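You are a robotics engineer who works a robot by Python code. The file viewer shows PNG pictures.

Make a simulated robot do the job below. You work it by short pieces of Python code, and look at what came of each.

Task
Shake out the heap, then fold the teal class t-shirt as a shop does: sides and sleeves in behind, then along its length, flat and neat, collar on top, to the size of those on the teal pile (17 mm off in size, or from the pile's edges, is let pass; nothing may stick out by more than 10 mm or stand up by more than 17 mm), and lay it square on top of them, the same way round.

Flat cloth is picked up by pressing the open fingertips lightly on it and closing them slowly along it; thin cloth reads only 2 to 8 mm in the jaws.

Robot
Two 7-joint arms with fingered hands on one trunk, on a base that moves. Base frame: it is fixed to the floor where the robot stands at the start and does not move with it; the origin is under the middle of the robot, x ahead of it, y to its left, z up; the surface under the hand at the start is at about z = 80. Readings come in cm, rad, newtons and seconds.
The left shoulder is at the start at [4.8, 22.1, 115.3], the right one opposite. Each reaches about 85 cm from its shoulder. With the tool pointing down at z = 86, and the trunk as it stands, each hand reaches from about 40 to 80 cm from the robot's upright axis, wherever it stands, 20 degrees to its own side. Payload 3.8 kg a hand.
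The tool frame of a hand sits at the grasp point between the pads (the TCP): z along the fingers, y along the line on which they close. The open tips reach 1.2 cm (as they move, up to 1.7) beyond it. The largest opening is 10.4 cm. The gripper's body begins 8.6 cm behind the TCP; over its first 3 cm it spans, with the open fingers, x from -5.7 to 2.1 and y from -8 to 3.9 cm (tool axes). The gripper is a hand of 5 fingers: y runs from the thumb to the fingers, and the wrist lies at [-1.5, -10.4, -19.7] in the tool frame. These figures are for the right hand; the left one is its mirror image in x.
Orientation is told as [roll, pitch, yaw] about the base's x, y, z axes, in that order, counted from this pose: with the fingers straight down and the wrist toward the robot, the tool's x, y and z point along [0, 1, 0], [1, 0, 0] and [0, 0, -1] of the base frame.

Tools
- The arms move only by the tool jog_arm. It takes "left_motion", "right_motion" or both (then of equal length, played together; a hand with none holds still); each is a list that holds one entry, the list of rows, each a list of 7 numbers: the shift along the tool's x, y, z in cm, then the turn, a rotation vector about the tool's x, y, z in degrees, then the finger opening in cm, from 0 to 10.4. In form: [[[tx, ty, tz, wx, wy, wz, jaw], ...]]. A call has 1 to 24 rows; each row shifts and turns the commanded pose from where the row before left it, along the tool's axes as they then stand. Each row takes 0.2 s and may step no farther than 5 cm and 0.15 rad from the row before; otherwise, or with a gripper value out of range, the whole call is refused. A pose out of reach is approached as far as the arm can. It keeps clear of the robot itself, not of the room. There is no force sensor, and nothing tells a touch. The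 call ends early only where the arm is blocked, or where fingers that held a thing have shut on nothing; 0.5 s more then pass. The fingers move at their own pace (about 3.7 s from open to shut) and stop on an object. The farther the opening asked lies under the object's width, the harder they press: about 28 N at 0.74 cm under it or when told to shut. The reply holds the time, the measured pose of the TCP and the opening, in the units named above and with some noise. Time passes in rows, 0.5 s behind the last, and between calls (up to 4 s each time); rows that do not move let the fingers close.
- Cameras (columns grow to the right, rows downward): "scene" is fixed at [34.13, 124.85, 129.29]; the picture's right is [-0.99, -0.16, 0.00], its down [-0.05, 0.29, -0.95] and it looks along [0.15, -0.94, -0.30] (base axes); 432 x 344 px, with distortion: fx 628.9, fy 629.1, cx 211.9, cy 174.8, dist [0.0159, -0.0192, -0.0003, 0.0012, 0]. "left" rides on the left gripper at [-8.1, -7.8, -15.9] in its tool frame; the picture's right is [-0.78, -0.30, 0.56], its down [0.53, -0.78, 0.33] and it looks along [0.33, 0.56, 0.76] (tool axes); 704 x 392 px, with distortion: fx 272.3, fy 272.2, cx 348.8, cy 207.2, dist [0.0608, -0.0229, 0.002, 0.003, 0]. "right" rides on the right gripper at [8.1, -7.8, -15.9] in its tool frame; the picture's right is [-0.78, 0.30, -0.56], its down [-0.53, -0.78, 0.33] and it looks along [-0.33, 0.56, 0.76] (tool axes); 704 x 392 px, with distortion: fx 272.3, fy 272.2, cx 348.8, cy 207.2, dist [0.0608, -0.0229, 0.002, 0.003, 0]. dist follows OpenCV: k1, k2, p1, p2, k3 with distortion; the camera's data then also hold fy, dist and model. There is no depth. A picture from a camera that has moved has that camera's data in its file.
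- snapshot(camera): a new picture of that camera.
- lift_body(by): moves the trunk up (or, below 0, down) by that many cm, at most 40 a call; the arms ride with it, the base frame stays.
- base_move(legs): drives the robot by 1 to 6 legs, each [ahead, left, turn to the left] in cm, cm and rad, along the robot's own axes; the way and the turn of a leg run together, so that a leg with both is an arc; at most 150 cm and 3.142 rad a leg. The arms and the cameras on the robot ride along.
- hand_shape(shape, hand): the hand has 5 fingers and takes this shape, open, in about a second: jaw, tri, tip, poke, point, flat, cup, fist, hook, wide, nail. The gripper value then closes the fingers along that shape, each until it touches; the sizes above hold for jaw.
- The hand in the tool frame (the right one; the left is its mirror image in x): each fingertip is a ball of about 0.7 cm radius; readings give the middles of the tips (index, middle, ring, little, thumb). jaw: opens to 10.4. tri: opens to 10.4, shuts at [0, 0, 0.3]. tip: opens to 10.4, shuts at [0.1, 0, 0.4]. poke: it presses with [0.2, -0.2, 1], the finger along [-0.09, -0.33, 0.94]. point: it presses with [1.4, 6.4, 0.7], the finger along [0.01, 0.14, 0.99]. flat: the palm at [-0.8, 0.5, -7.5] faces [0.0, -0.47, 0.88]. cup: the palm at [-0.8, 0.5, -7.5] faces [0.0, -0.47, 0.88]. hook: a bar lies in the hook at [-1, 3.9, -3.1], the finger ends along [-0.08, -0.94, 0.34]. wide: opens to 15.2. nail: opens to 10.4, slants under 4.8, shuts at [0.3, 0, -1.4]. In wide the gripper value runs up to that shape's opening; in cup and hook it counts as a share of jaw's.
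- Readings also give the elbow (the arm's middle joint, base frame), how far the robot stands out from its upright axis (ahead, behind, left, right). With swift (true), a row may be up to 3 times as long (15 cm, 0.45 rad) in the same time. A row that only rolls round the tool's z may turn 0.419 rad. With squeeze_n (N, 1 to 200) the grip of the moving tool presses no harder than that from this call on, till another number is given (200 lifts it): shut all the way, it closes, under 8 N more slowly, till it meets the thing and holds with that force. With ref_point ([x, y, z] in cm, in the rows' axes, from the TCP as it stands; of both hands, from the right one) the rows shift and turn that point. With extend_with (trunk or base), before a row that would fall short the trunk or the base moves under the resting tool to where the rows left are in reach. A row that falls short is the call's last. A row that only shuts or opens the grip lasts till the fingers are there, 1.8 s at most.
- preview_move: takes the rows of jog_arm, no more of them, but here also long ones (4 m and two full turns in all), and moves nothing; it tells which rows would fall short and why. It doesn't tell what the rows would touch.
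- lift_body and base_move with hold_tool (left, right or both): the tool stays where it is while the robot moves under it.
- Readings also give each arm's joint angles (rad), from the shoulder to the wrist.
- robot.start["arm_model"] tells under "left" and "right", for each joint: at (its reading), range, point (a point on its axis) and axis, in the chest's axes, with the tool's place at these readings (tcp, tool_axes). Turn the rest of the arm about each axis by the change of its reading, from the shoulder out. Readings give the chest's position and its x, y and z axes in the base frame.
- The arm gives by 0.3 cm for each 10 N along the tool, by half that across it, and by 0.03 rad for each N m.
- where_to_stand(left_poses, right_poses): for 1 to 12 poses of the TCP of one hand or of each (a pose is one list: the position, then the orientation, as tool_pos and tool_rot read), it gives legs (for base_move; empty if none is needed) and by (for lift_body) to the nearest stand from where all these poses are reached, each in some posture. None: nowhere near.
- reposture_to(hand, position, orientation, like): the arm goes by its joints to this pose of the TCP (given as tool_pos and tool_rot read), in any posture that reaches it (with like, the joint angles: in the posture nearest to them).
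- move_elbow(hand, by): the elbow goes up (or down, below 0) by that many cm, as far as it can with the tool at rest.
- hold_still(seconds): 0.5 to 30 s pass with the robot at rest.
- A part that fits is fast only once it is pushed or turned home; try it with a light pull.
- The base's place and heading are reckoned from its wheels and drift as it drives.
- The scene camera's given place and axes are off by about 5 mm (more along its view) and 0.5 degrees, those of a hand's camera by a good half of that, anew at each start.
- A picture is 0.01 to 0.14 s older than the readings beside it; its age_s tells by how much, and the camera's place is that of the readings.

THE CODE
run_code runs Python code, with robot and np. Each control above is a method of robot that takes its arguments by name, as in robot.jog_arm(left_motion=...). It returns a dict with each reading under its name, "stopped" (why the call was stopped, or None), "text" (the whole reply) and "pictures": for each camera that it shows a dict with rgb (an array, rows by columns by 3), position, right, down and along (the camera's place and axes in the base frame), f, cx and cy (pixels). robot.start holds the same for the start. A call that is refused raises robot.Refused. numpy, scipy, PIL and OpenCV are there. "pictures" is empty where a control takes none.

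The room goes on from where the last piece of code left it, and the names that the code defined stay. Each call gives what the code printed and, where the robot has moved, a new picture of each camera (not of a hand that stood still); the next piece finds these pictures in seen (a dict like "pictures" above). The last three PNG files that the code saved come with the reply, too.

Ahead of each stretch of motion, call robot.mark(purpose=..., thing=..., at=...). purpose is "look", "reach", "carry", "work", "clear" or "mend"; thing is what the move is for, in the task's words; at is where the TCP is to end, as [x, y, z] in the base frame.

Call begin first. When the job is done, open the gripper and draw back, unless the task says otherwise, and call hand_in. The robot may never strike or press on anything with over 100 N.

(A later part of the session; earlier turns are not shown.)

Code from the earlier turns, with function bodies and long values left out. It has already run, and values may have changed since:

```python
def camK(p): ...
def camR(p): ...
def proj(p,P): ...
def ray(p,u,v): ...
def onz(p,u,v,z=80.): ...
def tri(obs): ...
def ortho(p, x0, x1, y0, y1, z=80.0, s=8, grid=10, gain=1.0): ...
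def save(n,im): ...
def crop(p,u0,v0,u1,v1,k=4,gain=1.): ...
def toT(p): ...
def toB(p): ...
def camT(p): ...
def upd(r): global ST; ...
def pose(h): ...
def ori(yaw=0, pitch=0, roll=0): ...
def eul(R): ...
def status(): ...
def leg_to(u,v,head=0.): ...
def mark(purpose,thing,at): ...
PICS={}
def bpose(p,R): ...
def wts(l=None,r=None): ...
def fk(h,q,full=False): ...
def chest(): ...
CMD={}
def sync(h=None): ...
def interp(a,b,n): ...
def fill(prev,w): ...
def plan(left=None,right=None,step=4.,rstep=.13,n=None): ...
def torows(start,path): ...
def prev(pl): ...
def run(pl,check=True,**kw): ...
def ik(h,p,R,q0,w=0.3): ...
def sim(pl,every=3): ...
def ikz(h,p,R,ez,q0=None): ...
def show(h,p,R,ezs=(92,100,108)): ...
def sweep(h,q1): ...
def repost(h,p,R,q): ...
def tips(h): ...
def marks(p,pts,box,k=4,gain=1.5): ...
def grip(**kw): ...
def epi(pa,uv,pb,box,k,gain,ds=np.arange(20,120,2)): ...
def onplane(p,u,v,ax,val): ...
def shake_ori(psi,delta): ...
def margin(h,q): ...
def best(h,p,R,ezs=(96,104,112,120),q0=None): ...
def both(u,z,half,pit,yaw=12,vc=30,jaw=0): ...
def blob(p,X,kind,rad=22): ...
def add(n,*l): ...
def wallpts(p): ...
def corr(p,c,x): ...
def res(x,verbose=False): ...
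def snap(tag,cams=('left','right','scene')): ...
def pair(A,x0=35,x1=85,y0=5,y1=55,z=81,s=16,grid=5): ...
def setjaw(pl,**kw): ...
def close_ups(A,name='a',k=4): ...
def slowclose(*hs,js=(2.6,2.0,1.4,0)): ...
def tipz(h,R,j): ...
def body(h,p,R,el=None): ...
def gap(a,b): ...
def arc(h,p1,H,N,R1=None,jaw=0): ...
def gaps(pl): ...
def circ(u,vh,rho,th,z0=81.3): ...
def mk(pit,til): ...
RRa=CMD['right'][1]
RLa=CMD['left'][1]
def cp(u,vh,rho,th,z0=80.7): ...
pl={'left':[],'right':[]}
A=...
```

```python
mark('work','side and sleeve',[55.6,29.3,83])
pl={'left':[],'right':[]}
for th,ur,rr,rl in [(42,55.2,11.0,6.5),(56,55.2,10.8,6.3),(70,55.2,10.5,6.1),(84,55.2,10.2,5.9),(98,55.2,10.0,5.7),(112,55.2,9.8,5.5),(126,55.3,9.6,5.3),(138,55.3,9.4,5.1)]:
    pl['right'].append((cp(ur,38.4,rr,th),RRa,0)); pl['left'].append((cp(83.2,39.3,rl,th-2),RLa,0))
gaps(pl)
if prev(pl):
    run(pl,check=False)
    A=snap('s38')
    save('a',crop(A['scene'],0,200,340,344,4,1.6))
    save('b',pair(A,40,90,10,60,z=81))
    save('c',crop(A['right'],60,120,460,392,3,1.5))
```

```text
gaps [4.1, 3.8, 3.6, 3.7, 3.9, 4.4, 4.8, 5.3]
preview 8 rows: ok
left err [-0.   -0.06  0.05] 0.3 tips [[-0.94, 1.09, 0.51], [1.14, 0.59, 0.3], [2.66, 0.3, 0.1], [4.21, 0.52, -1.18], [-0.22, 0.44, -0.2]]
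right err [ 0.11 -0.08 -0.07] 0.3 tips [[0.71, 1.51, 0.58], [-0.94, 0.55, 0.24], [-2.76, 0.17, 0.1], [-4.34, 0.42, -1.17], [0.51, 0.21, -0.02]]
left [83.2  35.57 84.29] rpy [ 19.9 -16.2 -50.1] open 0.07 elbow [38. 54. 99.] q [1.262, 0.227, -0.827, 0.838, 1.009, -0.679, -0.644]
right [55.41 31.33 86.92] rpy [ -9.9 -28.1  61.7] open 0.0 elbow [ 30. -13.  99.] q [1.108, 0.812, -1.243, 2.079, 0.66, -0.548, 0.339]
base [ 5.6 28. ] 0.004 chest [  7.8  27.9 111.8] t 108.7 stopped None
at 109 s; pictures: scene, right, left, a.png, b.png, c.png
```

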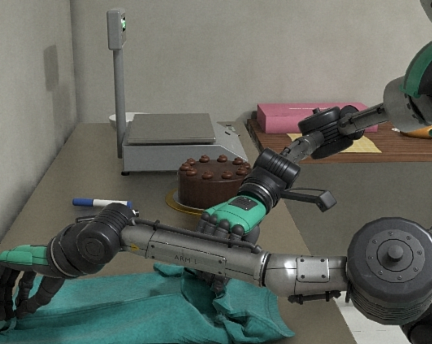

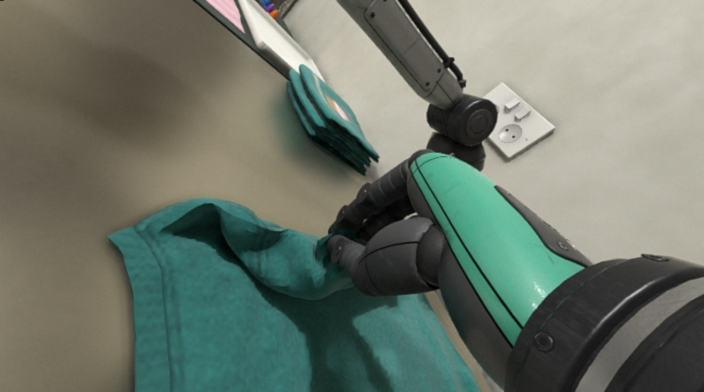

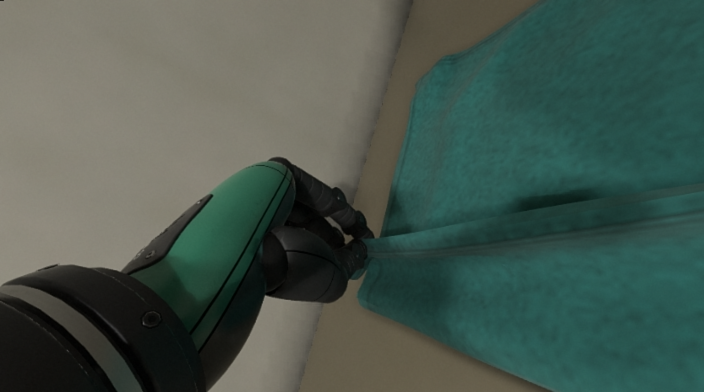

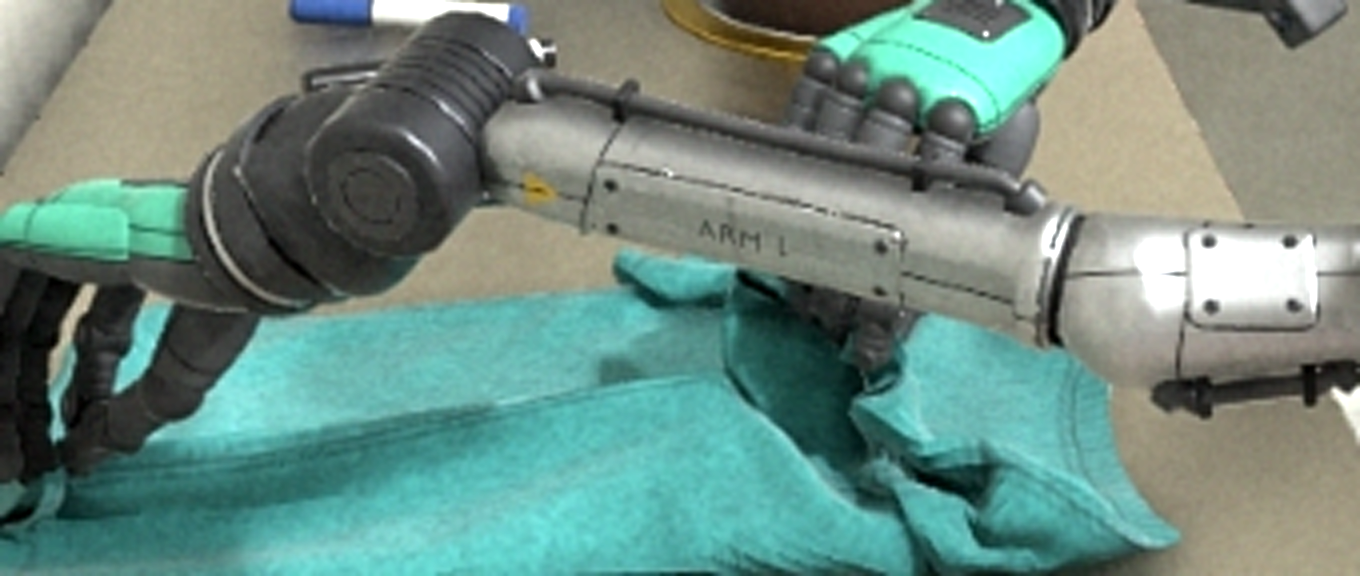

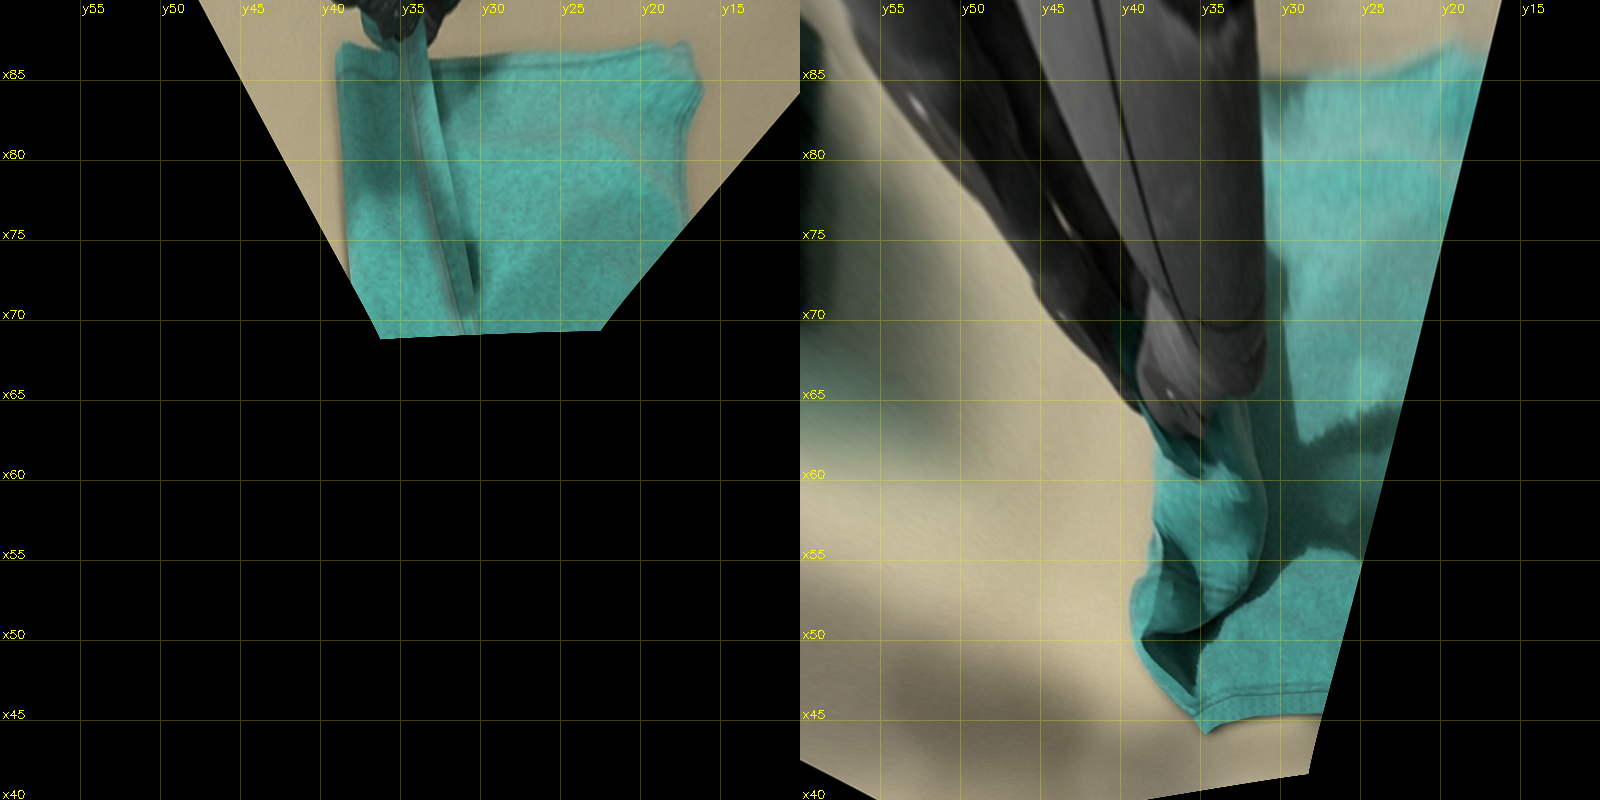

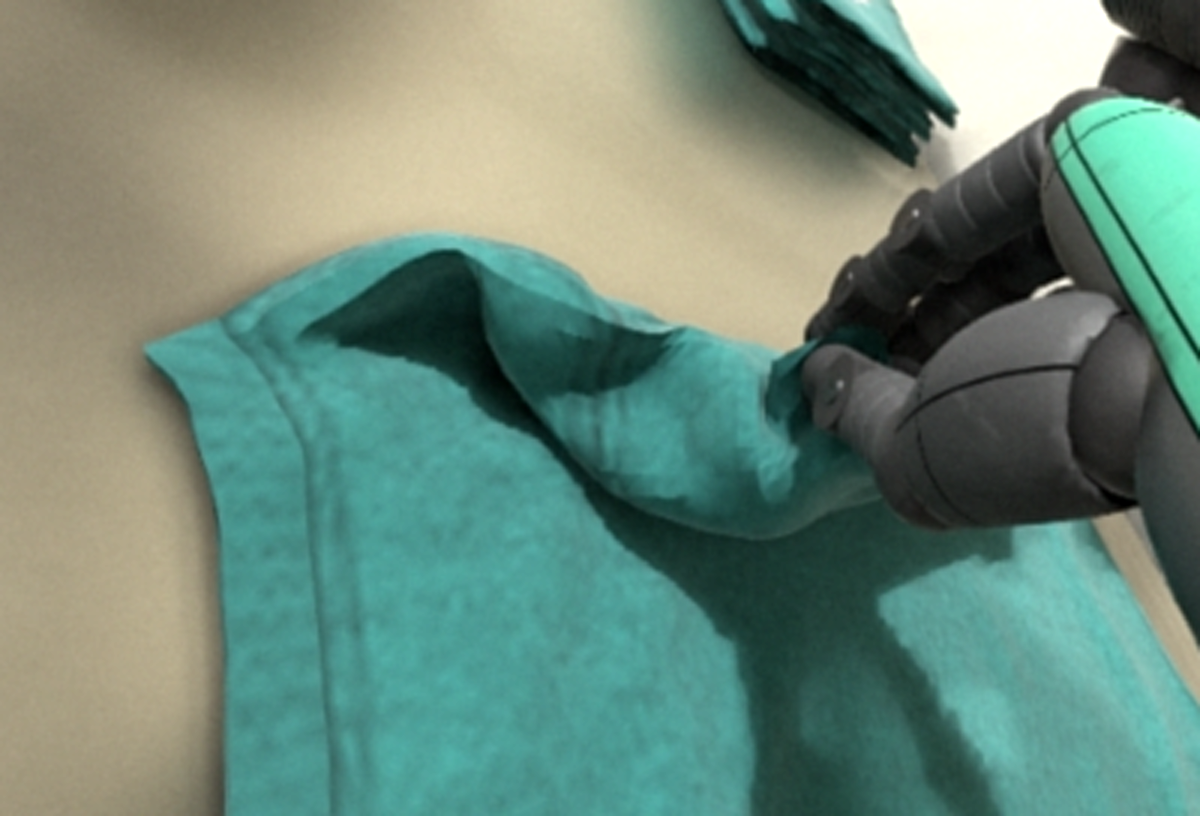

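```python
pl=plan(left=[([83.3,35,83.4],None,0),([83.4,34.5,82.6],None,0)],right=[([56,29,85.2],None,0),([56.8,26.8,83.2],None,0)],step=1.3)
if prev(pl):
    run(pl,check=False)
    A=snap('s39')
    save('a',crop(A['scene'],0,200,340,344,4,1.6))
    save('b',pair(A,40,90,10,60,z=81))
    save('c',crop(A['right'],60,120,460,392,3,1.5))
```

```text
preview 6 rows: ok
left err [ 0.06 -0.07  0.04] 0.3 tips [[-0.94, 1.09, 0.51], [1.14, 0.59, 0.3], [2.66, 0.3, 0.1], [4.21, 0.52, -1.18], [-0.22, 0.44, -0.2]]
right err [ 0.07 -0.1  -0.05] 0.3 tips [[0.71, 1.51, 0.58], [-0.94, 0.55, 0.24], [-2.76, 0.17, 0.1], [-4.34, 0.42, -1.17], [0.51, 0.21, -0.02]]
left [83.46 34.43 82.64] rpy [ 19.9 -16.2 -50.1] open 0.07 elbow [38. 53. 99.] q [1.262, 0.176, -0.831, 0.761, 1.012, -0.637, -0.677]
right [56.87 26.7  83.15] rpy [ -9.9 -28.1  61.7] open 0.0 elbow [ 28. -16. 100.] q [1.107, 0.925, -1.314, 2.009, 0.77, -0.361, 0.209]
base [ 5.6 28. ] 0.004 chest [  7.8  27.9 111.8] t 110.6 stopped None
at 111 s; pictures: scene, right, left, a.png, b.png, c.png
```

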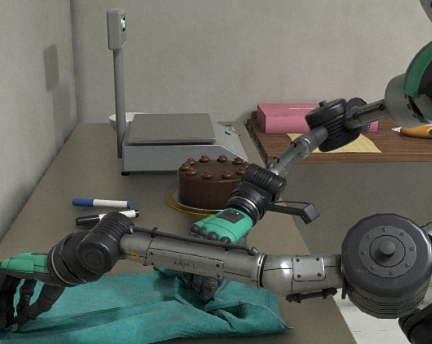

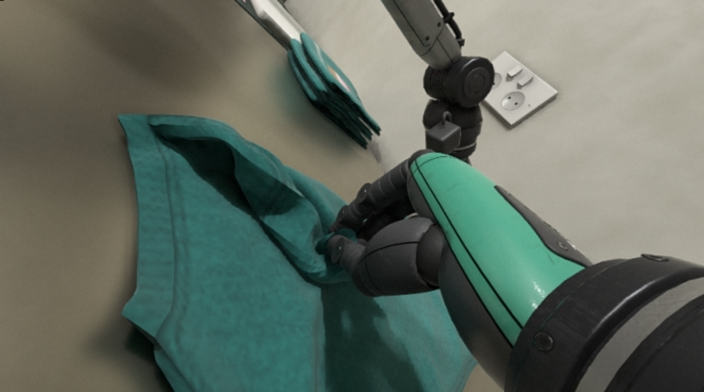

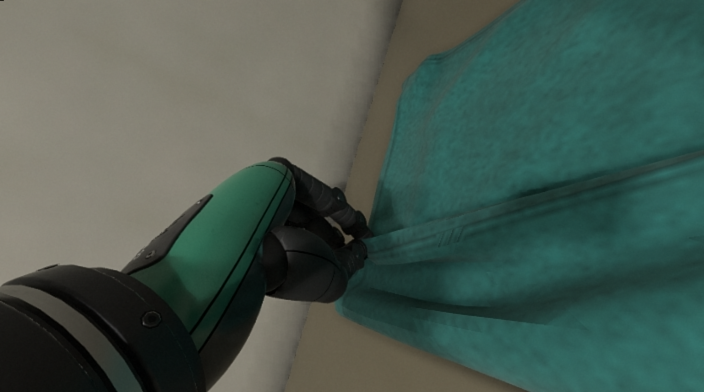

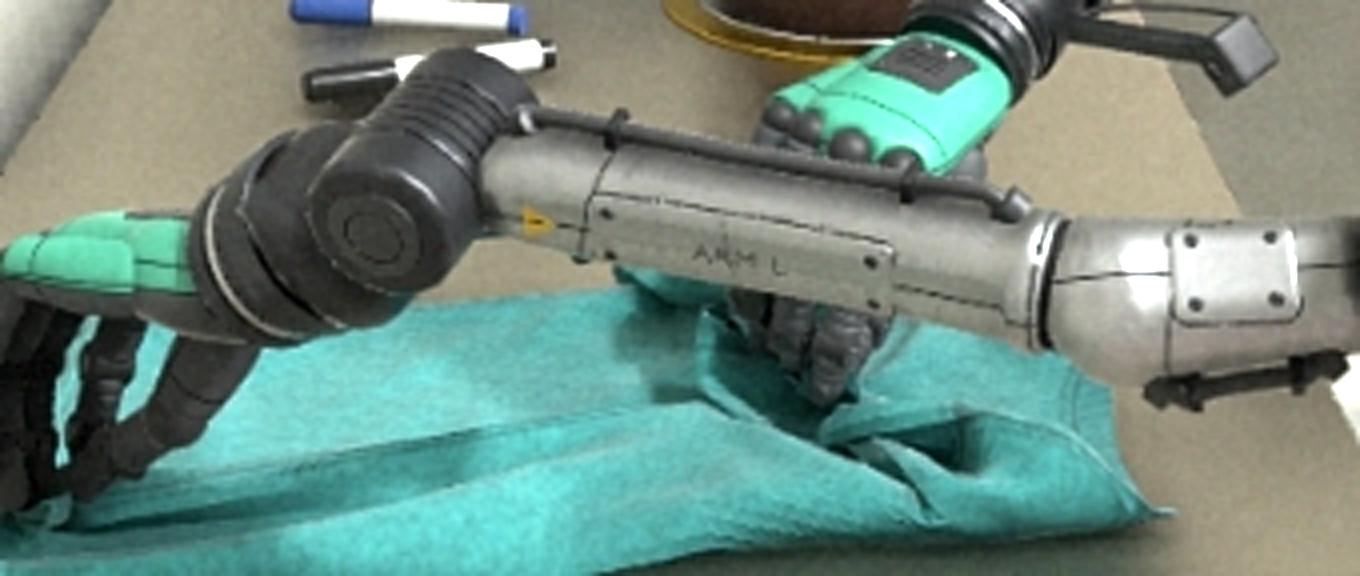

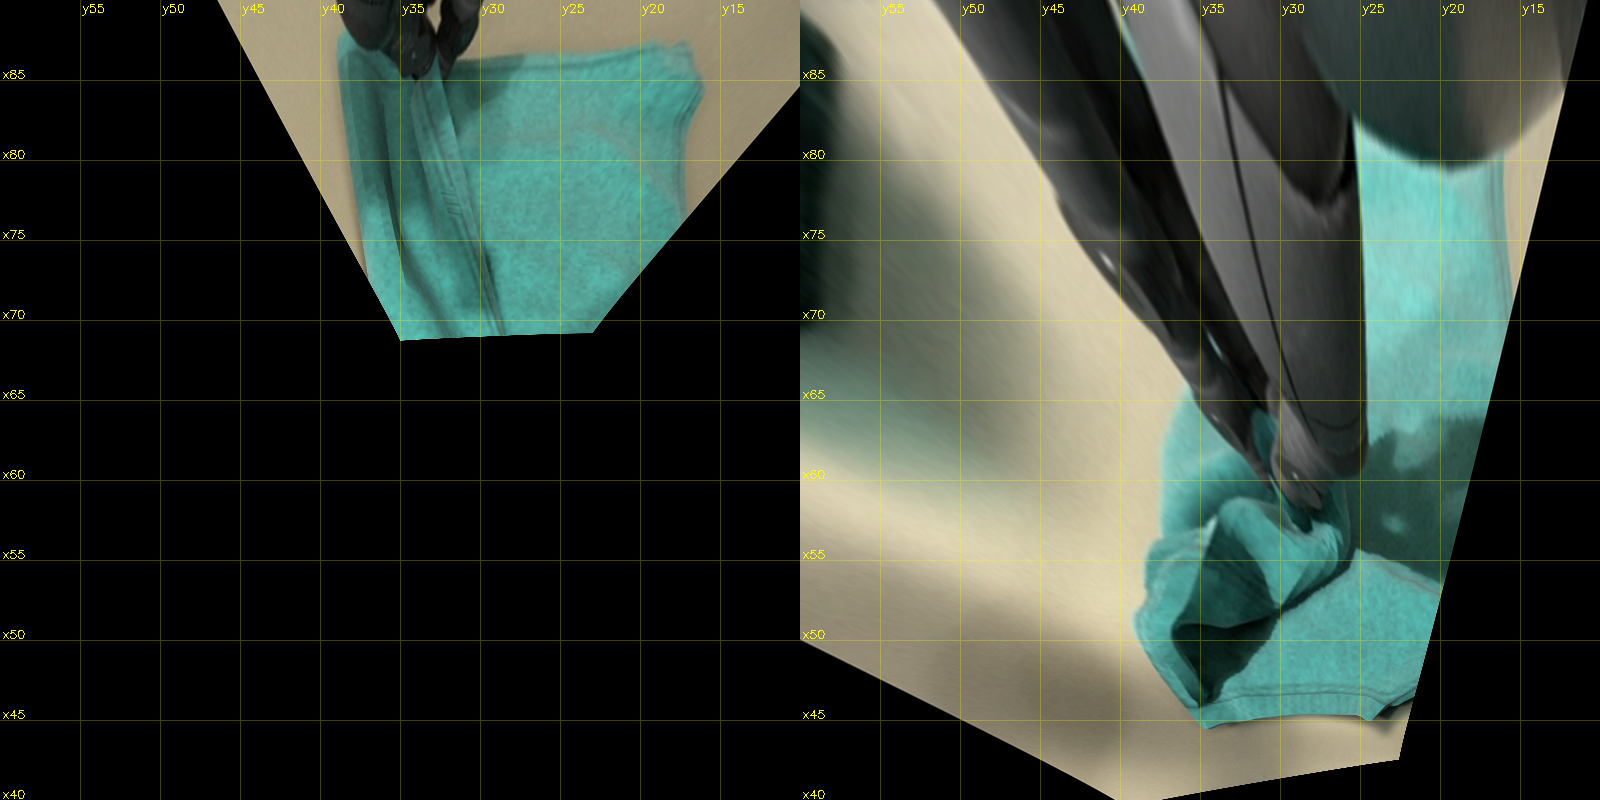

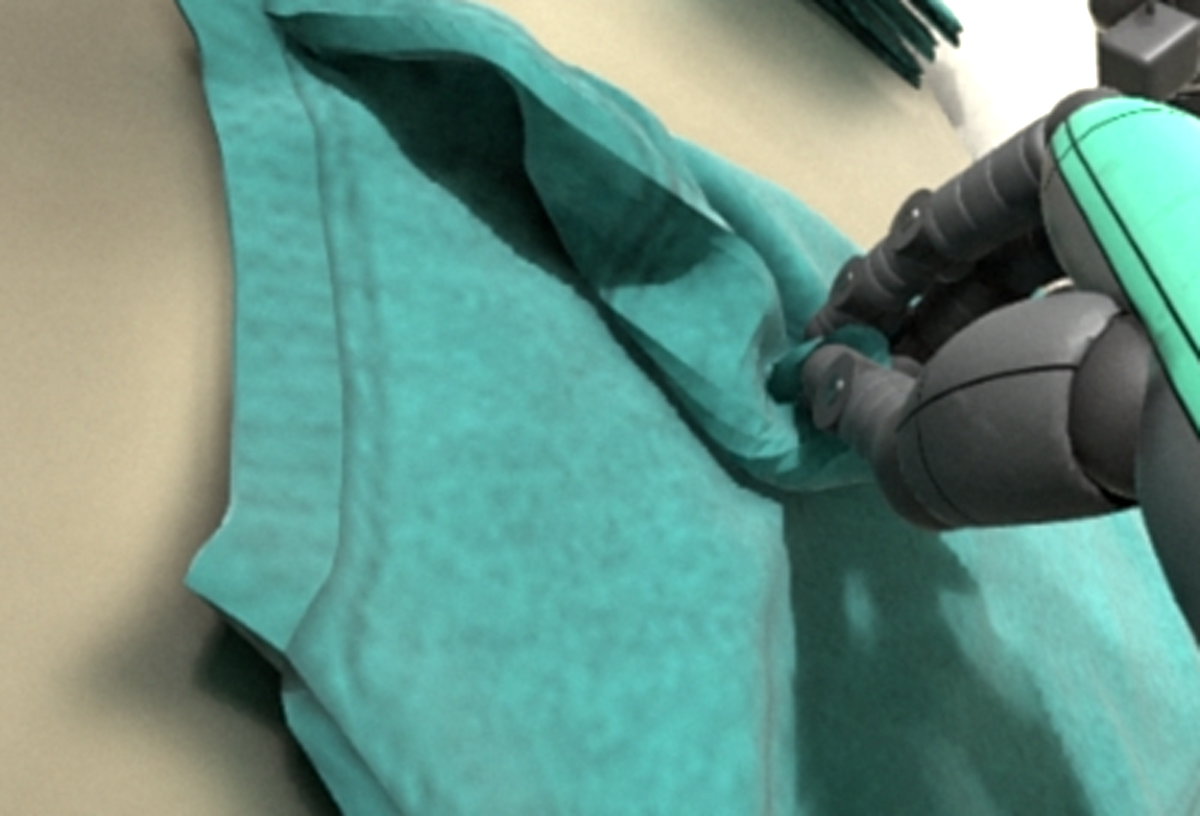

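```python
mark('mend','sleeve',[56.3,33.8,88.8])
pl=plan(left=[([83.4,35,83.2],None,0),([83.4,35.8,83.8],None,0)],right=[([56.6,29.8,86.2],None,0),([56.3,33.8,88.8],None,0)],step=1.6)
gaps(pl)
if prev(pl):
    run(pl,check=False)
    A=snap('s40')
    save('a',crop(A['scene'],0,200,340,344,4,1.6))
    save('b',pair(A,40,90,10,60,z=81))
    save('c',crop(A['right'],60,120,460,392,3,1.5))
```

```text
gaps [6.6, 5.8, 5.0, 4.2, 3.6, 3.1]
preview 6 rows: ok
left err [ 0.05 -0.01  0.09] 0.3 tips [[-0.94, 1.09, 0.51], [1.14, 0.59, 0.3], [2.66, 0.3, 0.1], [4.21, 0.52, -1.18], [-0.22, 0.44, -0.2]]
right err [ 0.08 -0.06 -0.03] 0.3 tips [[0.71, 1.51, 0.58], [-0.94, 0.55, 0.24], [-2.76, 0.17, 0.1], [-4.34, 0.42, -1.17], [0.51, 0.21, -0.02]]
left [83.45 35.79 83.89] rpy [ 19.9 -16.2 -50.1] open 0.07 elbow [38. 54. 99.] q [1.264, 0.215, -0.817, 0.806, 1.021, -0.67, -0.675]
right [56.38 33.74 88.77] rpy [ -9.8 -28.1  61.7] open 0.0 elbow [ 32. -11.  98.] q [1.148, 0.719, -1.225, 2.035, 0.677, -0.616, 0.339]
base [ 5.6 28. ] 0.003 chest [  7.8  27.9 111.8] t 112.4 stopped None
at 112 s; pictures: scene, right, left, a.png, b.png, c.png
```

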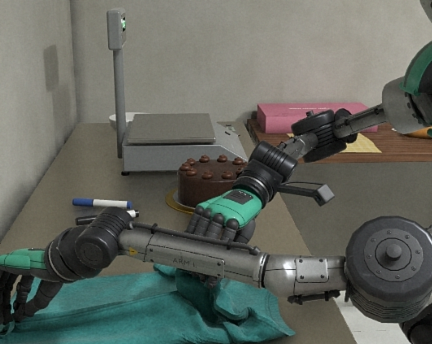

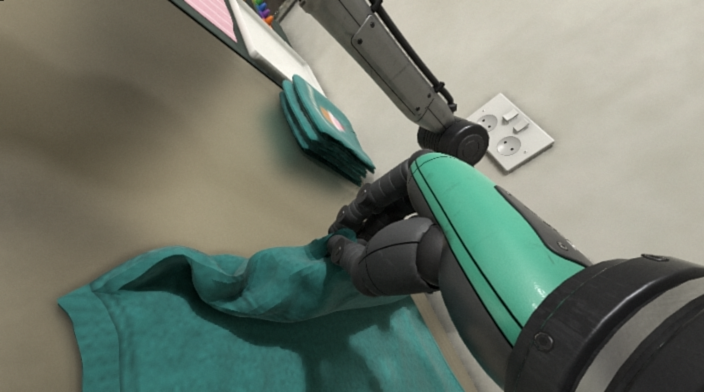

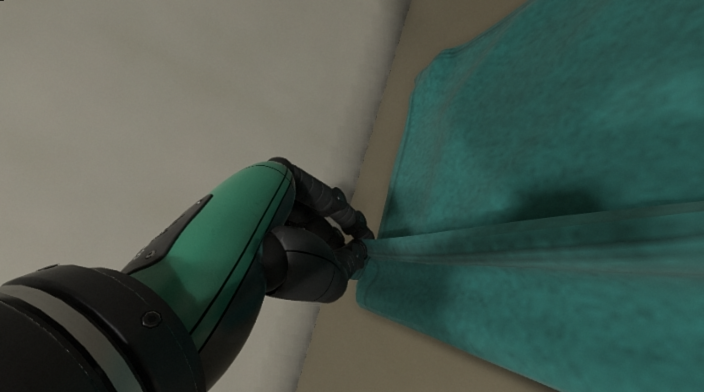

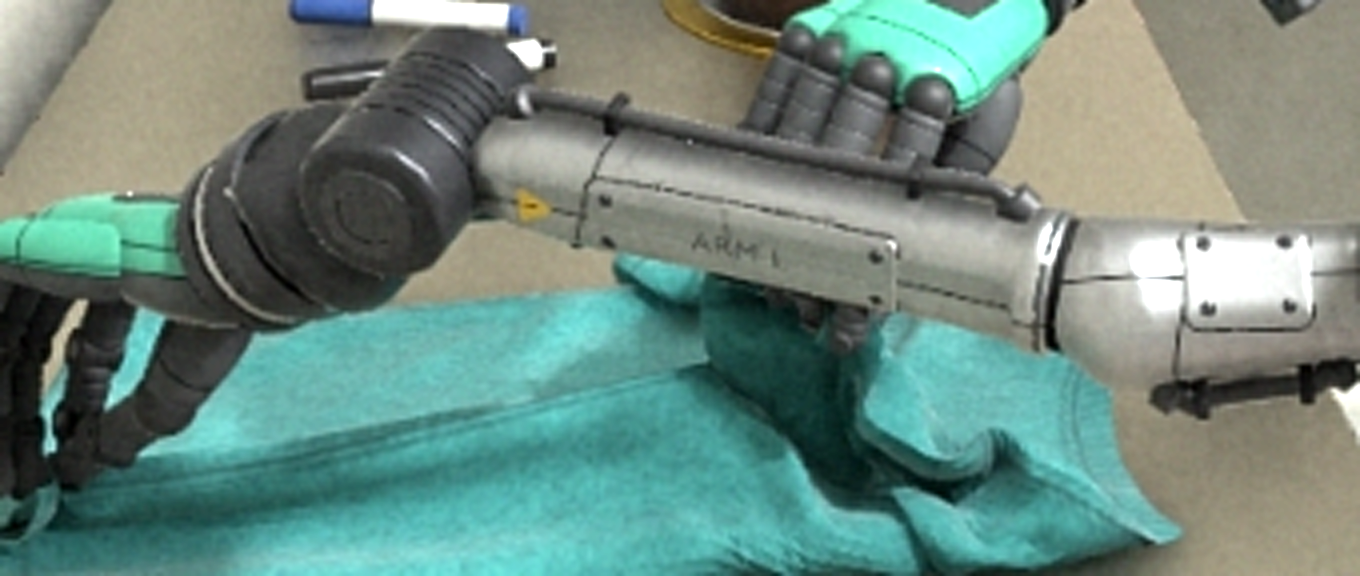

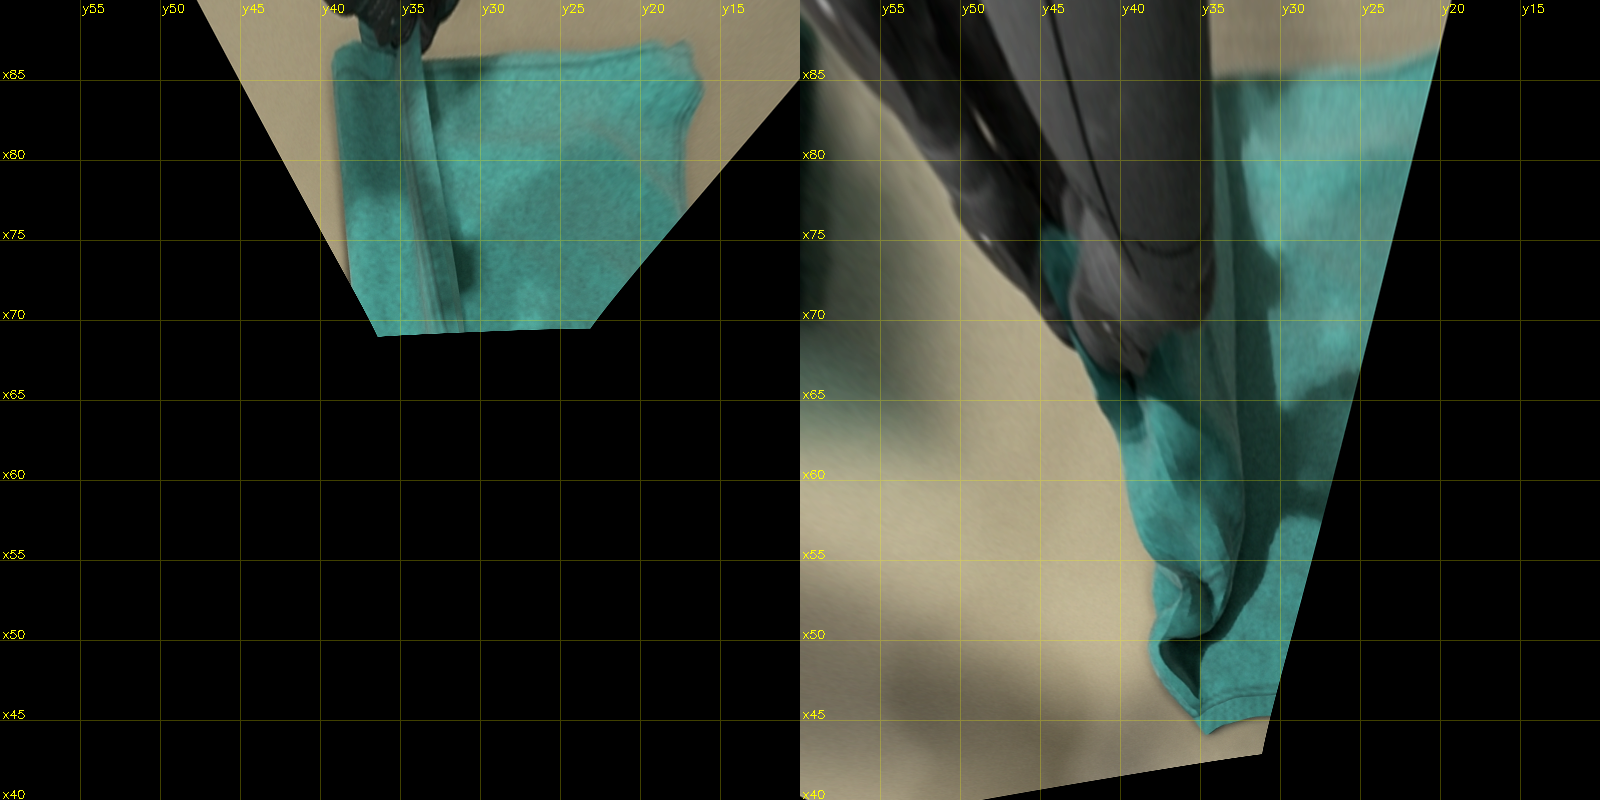

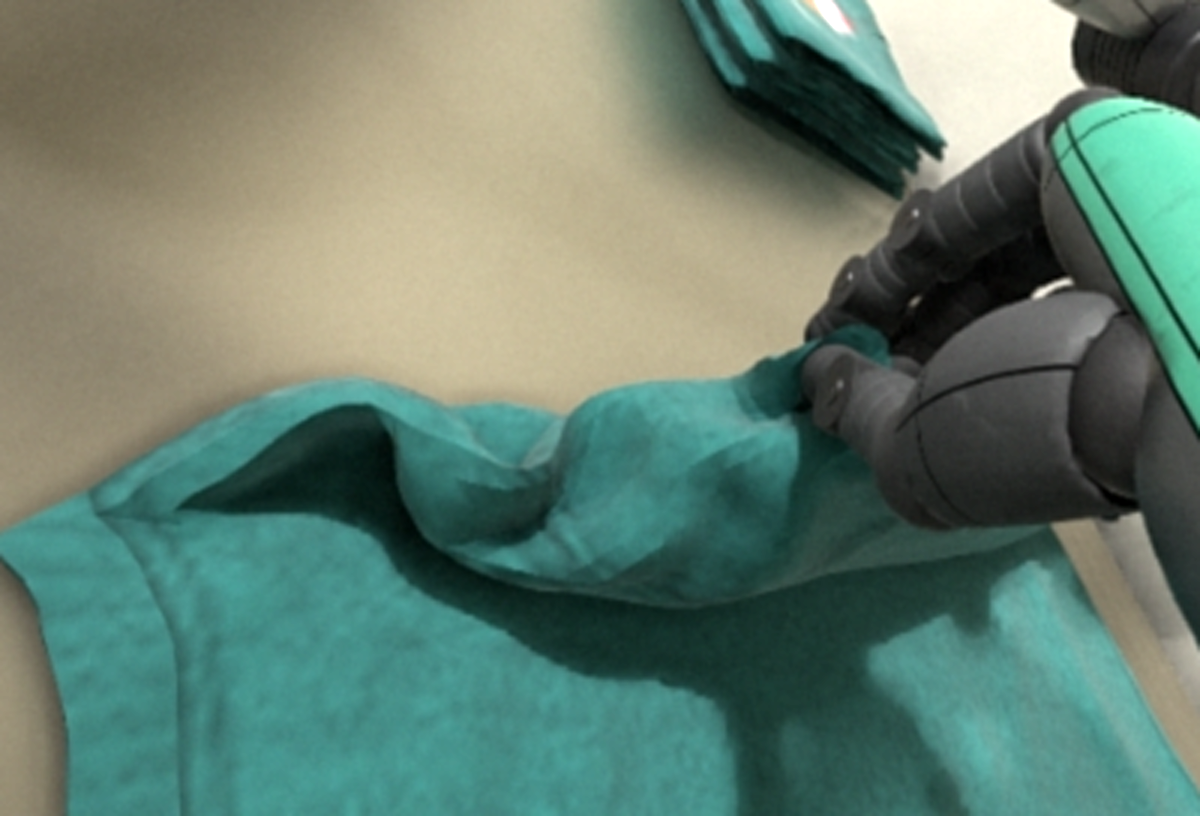

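```python
mark('work','sleeve',[56.5,24,88])
run(plan(left=[([83.5,35.3,83.0],None,0)],right=[([56.5,32.2,87.8],None,0)],step=1.0),check=False)
grip(right=2.6)
pl=plan(right=[([56.5,25,87.3],None,3),([55,20,93],ori(50,-15,-5),3.4),([53,16,101],ori(35,0,0),3.4)],step=[1.8,3.5,4])
if prev(pl):
    run(pl,check=False)
    A=snap('s41')
    save('a',crop(A['scene'],0,200,340,344,4,1.6))
    save('b',pair(A,40,90,5,55,z=81))
    save('c',crop(A['right'],60,60,420,392,3,1.5))
```

```text
left err [0.04 0.02 0.11] 0.3 tips [[-0.94, 1.09, 0.51], [1.14, 0.59, 0.3], [2.66, 0.3, 0.1], [4.21, 0.52, -1.18], [-0.22, 0.44, -0.2]]
right err [ 0.02 -0.05 -0.03] 0.3 tips [[0.71, 1.51, 0.58], [-0.94, 0.55, 0.24], [-2.76, 0.17, 0.1], [-4.34, 0.42, -1.17], [0.51, 0.21, -0.02]]
left [83.54 35.32 83.11] rpy [ 19.9 -16.2 -50.1] open 0.07 elbow [38. 54. 99.] q [1.262, 0.194, -0.819, 0.775, 1.023, -0.651, -0.689]
right [56.52 32.15 87.77] rpy [ -9.8 -28.1  61.7] open 0.0 elbow [ 31. -12.  99.] q [1.133, 0.77, -1.232, 2.04, 0.698, -0.567, 0.311]
base [ 5.6 28. ] 0.004 chest [  7.8  27.9 111.8] t 113.2 stopped None
right err [ 0.02 -0.05 -0.01] 0.3 tips [[0.65, 2.1, 0.42], [-1.07, 1.98, 0.35], [-2.79, 1.99, 0.03], [-4.35, 2.32, -1.19], [-0.01, -2.1, 0.2]]
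left [83.57 35.29 83.05] rpy [ 19.9 -16.2 -50.1] open 0.07 elbow [38. 54. 99.] q [1.262, 0.194, -0.819, 0.773, 1.023, -0.649, -0.691]
right [56.52 32.15 87.79] rpy [ -9.9 -28.1  61.7] open 2.64 elbow [ 31. -12.  99.] q [1.133, 0.77, -1.232, 2.04, 0.698, -0.567, 0.311]
base [ 5.6 28. ] 0.003 chest [  7.8  27.9 111.8] t 114.4 stopped None
preview 11 rows: ok
right err [-0.03 -0.13 -0.04] 0.2 tips [[0.59, 2.41, 0.39], [-1.24, 2.35, 0.4], [-2.81, 2.35, -0.03], [-4.29, 2.71, -1.17], [-0.18, -2.55, 0.26]]
left [83.56 35.28 83.04] rpy [ 19.9 -16.2 -50.1] open 0.07 elbow [38. 54. 99.] q [1.276, 0.206, -0.86, 0.777, 1.052, -0.639, -0.675]
right [ 52.97  15.87 100.96] rpy [ 0.1 -0.1 34.9] open 3.31 elbow [ 29. -18. 110.] q [1.607, 1.033, -1.103, 2.147, 1.389, -1.325, 0.497]
base [ 5.6 28. ] 0.003 chest [  7.8  27.9 111.8] t 117.2 stopped None
at 117 s; pictures: scene, right, left, a.png, b.png, c.png
```

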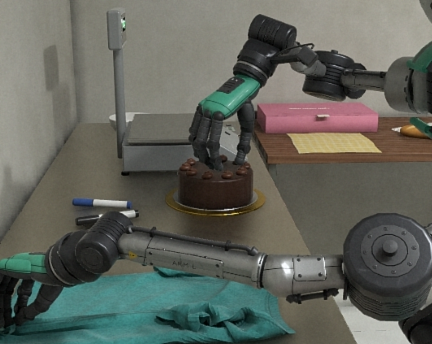

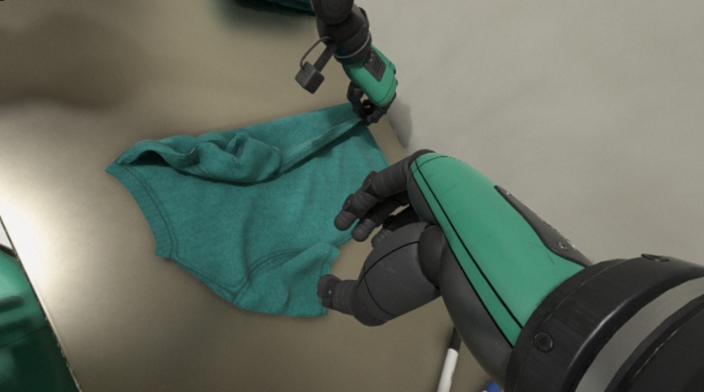

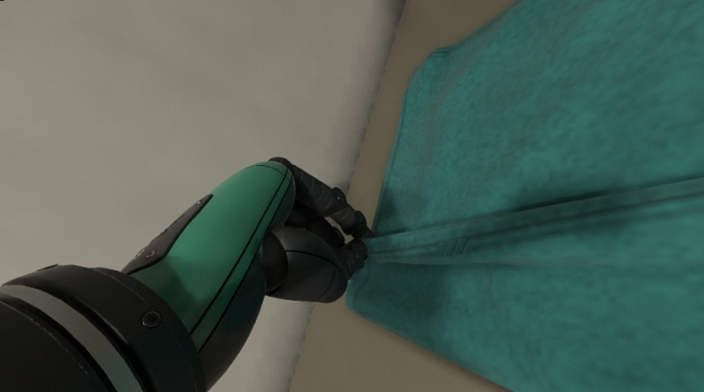

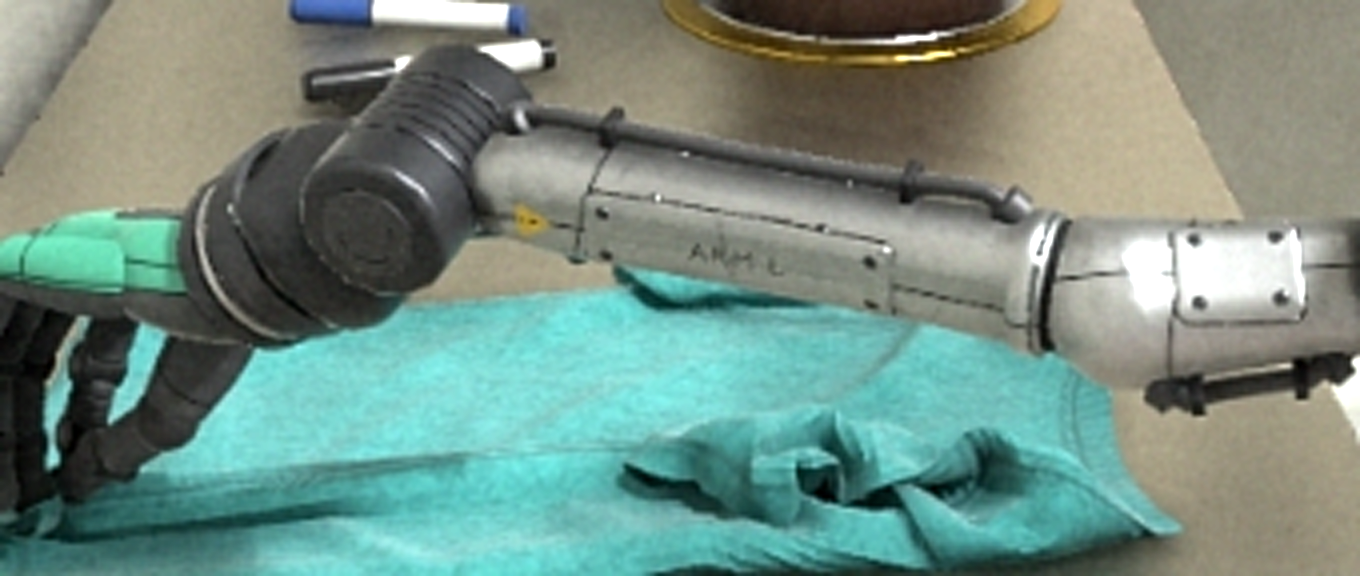

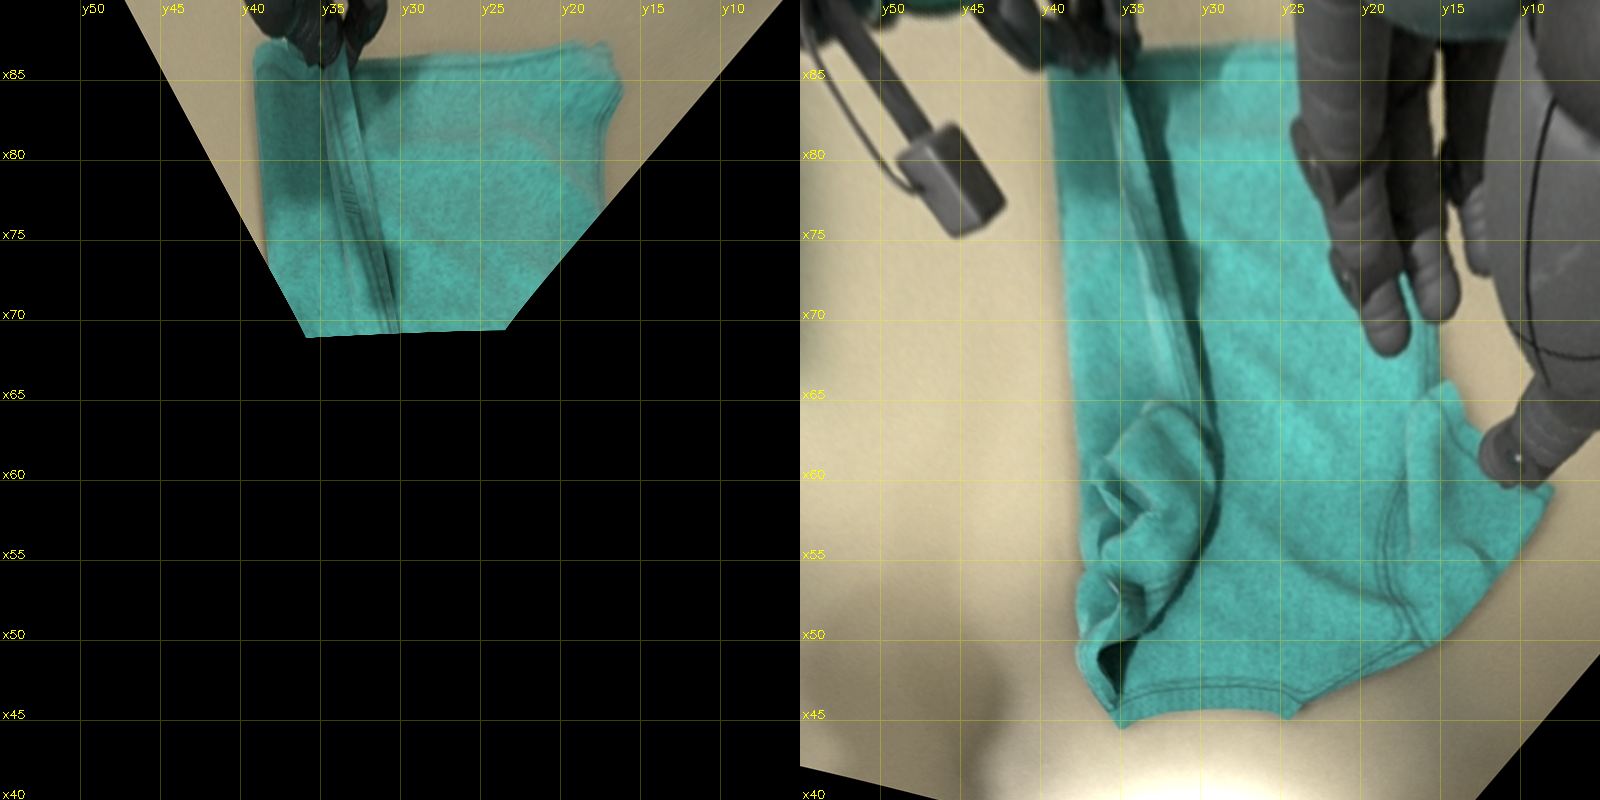

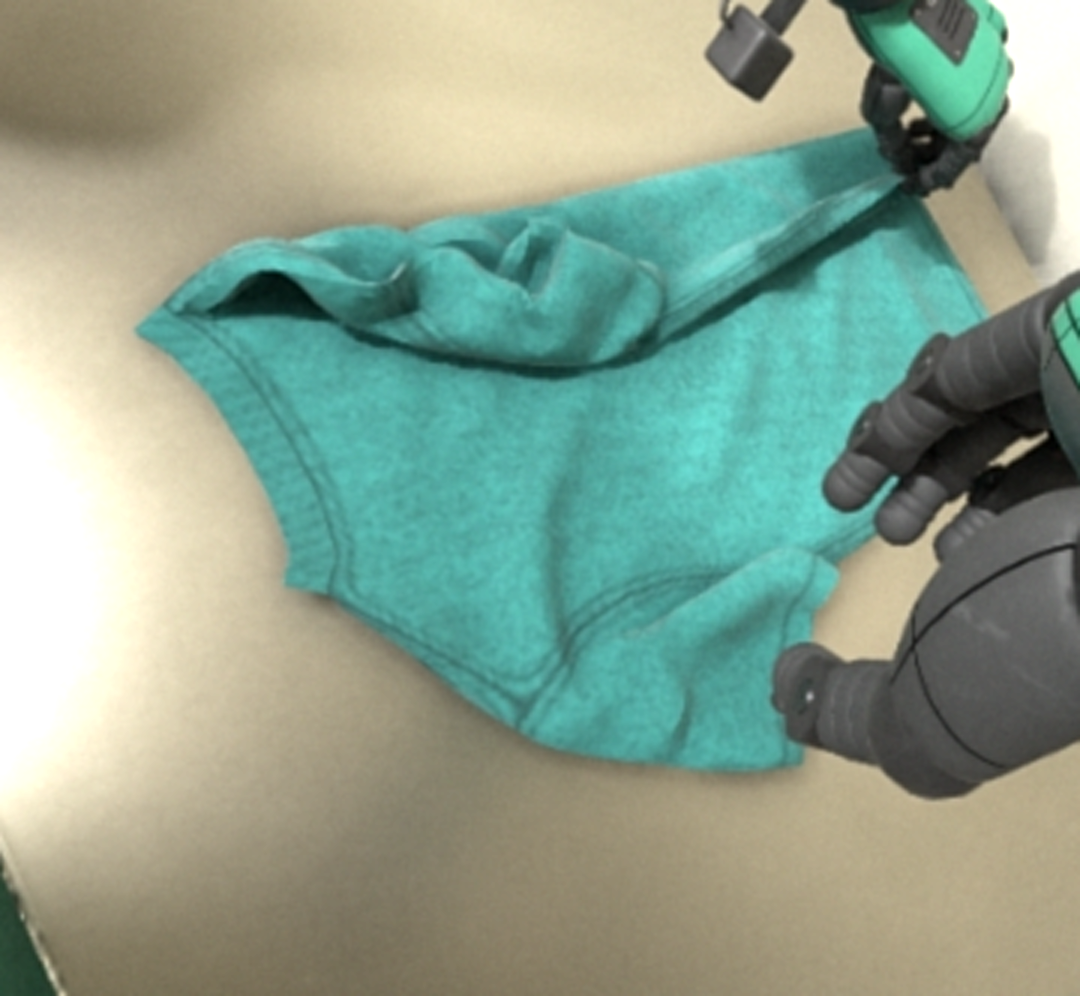

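```python
mark('clear','t-shirt',[80,34,88])
run(plan(left=[([83.6,34.6,82.5],None,0)],step=1.0),check=False)
grip(left=2.8)
mark('mend','sleeve',[58,40,91])
RLs=ori(-70,-20,0)
pl=plan(left=[([83.4,33.2,85],None,3.0),([74,37,91],ori(-58,-16,10),3.4),([58.5,41,91.5],RLs,3.4)],step=[1.5,4,4])
gaps(pl)
if prev(pl):
    run(pl,check=False)
    A=snap('s42')
    save('a',crop(A['left'],300,60,704,392,3,1.8))
    save('b',pair(A,40,90,5,55,z=81))
    save('c',crop(A['right'],80,90,400,260,4,1.5))
```

```text
left err [ 0.08 -0.04  0.11] 0.3 tips [[-0.94, 1.09, 0.51], [1.14, 0.59, 0.3], [2.66, 0.3, 0.1], [4.21, 0.52, -1.18], [-0.22, 0.44, -0.2]]
left [83.68 34.56 82.61] rpy [ 19.9 -16.2 -50.1] open 0.07 elbow [ 38.  53. 100.] q [1.281, 0.182, -0.862, 0.744, 1.049, -0.625, -0.682]
right [ 53.01  15.87 100.92] rpy [ 0.  -0.1 34.9] open 3.31 elbow [ 29. -18. 110.] q [1.606, 1.033, -1.103, 2.147, 1.388, -1.323, 0.496]
base [ 5.6 28. ] 0.003 chest [  7.8  27.8 111.8] t 117.8 stopped None
left err [0.07 0.01 0.11] 0.3 tips [[-0.55, 2.13, 0.4], [1.13, 2.21, 0.39], [2.82, 2.1, 0.02], [4.27, 2.22, -1.21], [-0.04, -2.14, 0.28]]
left [83.67 34.61 82.61] rpy [ 19.9 -16.2 -50.1] open 2.74 elbow [38. 53. 99.] q [1.279, 0.182, -0.862, 0.745, 1.049, -0.625, -0.681]
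right [ 53.    15.89 100.92] rpy [ 0.  -0.1 34.9] open 3.31 elbow [ 29. -18. 110.] q [1.606, 1.033, -1.103, 2.147, 1.388, -1.323, 0.496]
base [ 5.6 28. ] 0.003 chest [  7.8  27.9 111.8] t 119.0 stopped None
gaps [18.0, 16.9, 16.7, 17.7, 19.5, 20.6, 19.9, 19.6, 19.7, 19.9]
preview 10 rows: ok
left err [ 0.06 -0.01  0.01] 0.2 tips [[-0.59, 2.33, 0.39], [1.07, 2.37, 0.47], [2.85, 2.48, -0.07], [4.4, 2.74, -1.22], [0.02, -2.57, 0.27]]
left [58.56 40.99 91.51] rpy [  0.1 -20.2 -70.1] open 3.19 elbow [26. 71. 97.] q [0.853, 0.862, -0.536, 1.796, 1.698, -1.121, -0.712]
right [ 53.03  15.89 100.88] rpy [ 0.1 -0.1 34.9] open 3.31 elbow [ 29. -18. 110.] q [1.637, 1.04, -1.133, 2.147, 1.398, -1.311, 0.499]
base [ 5.6 28. ] 0.003 chest [  7.9  27.9 111.7] t 121.6 stopped None
at 122 s; pictures: scene, left, a.png, b.png, c.png
```

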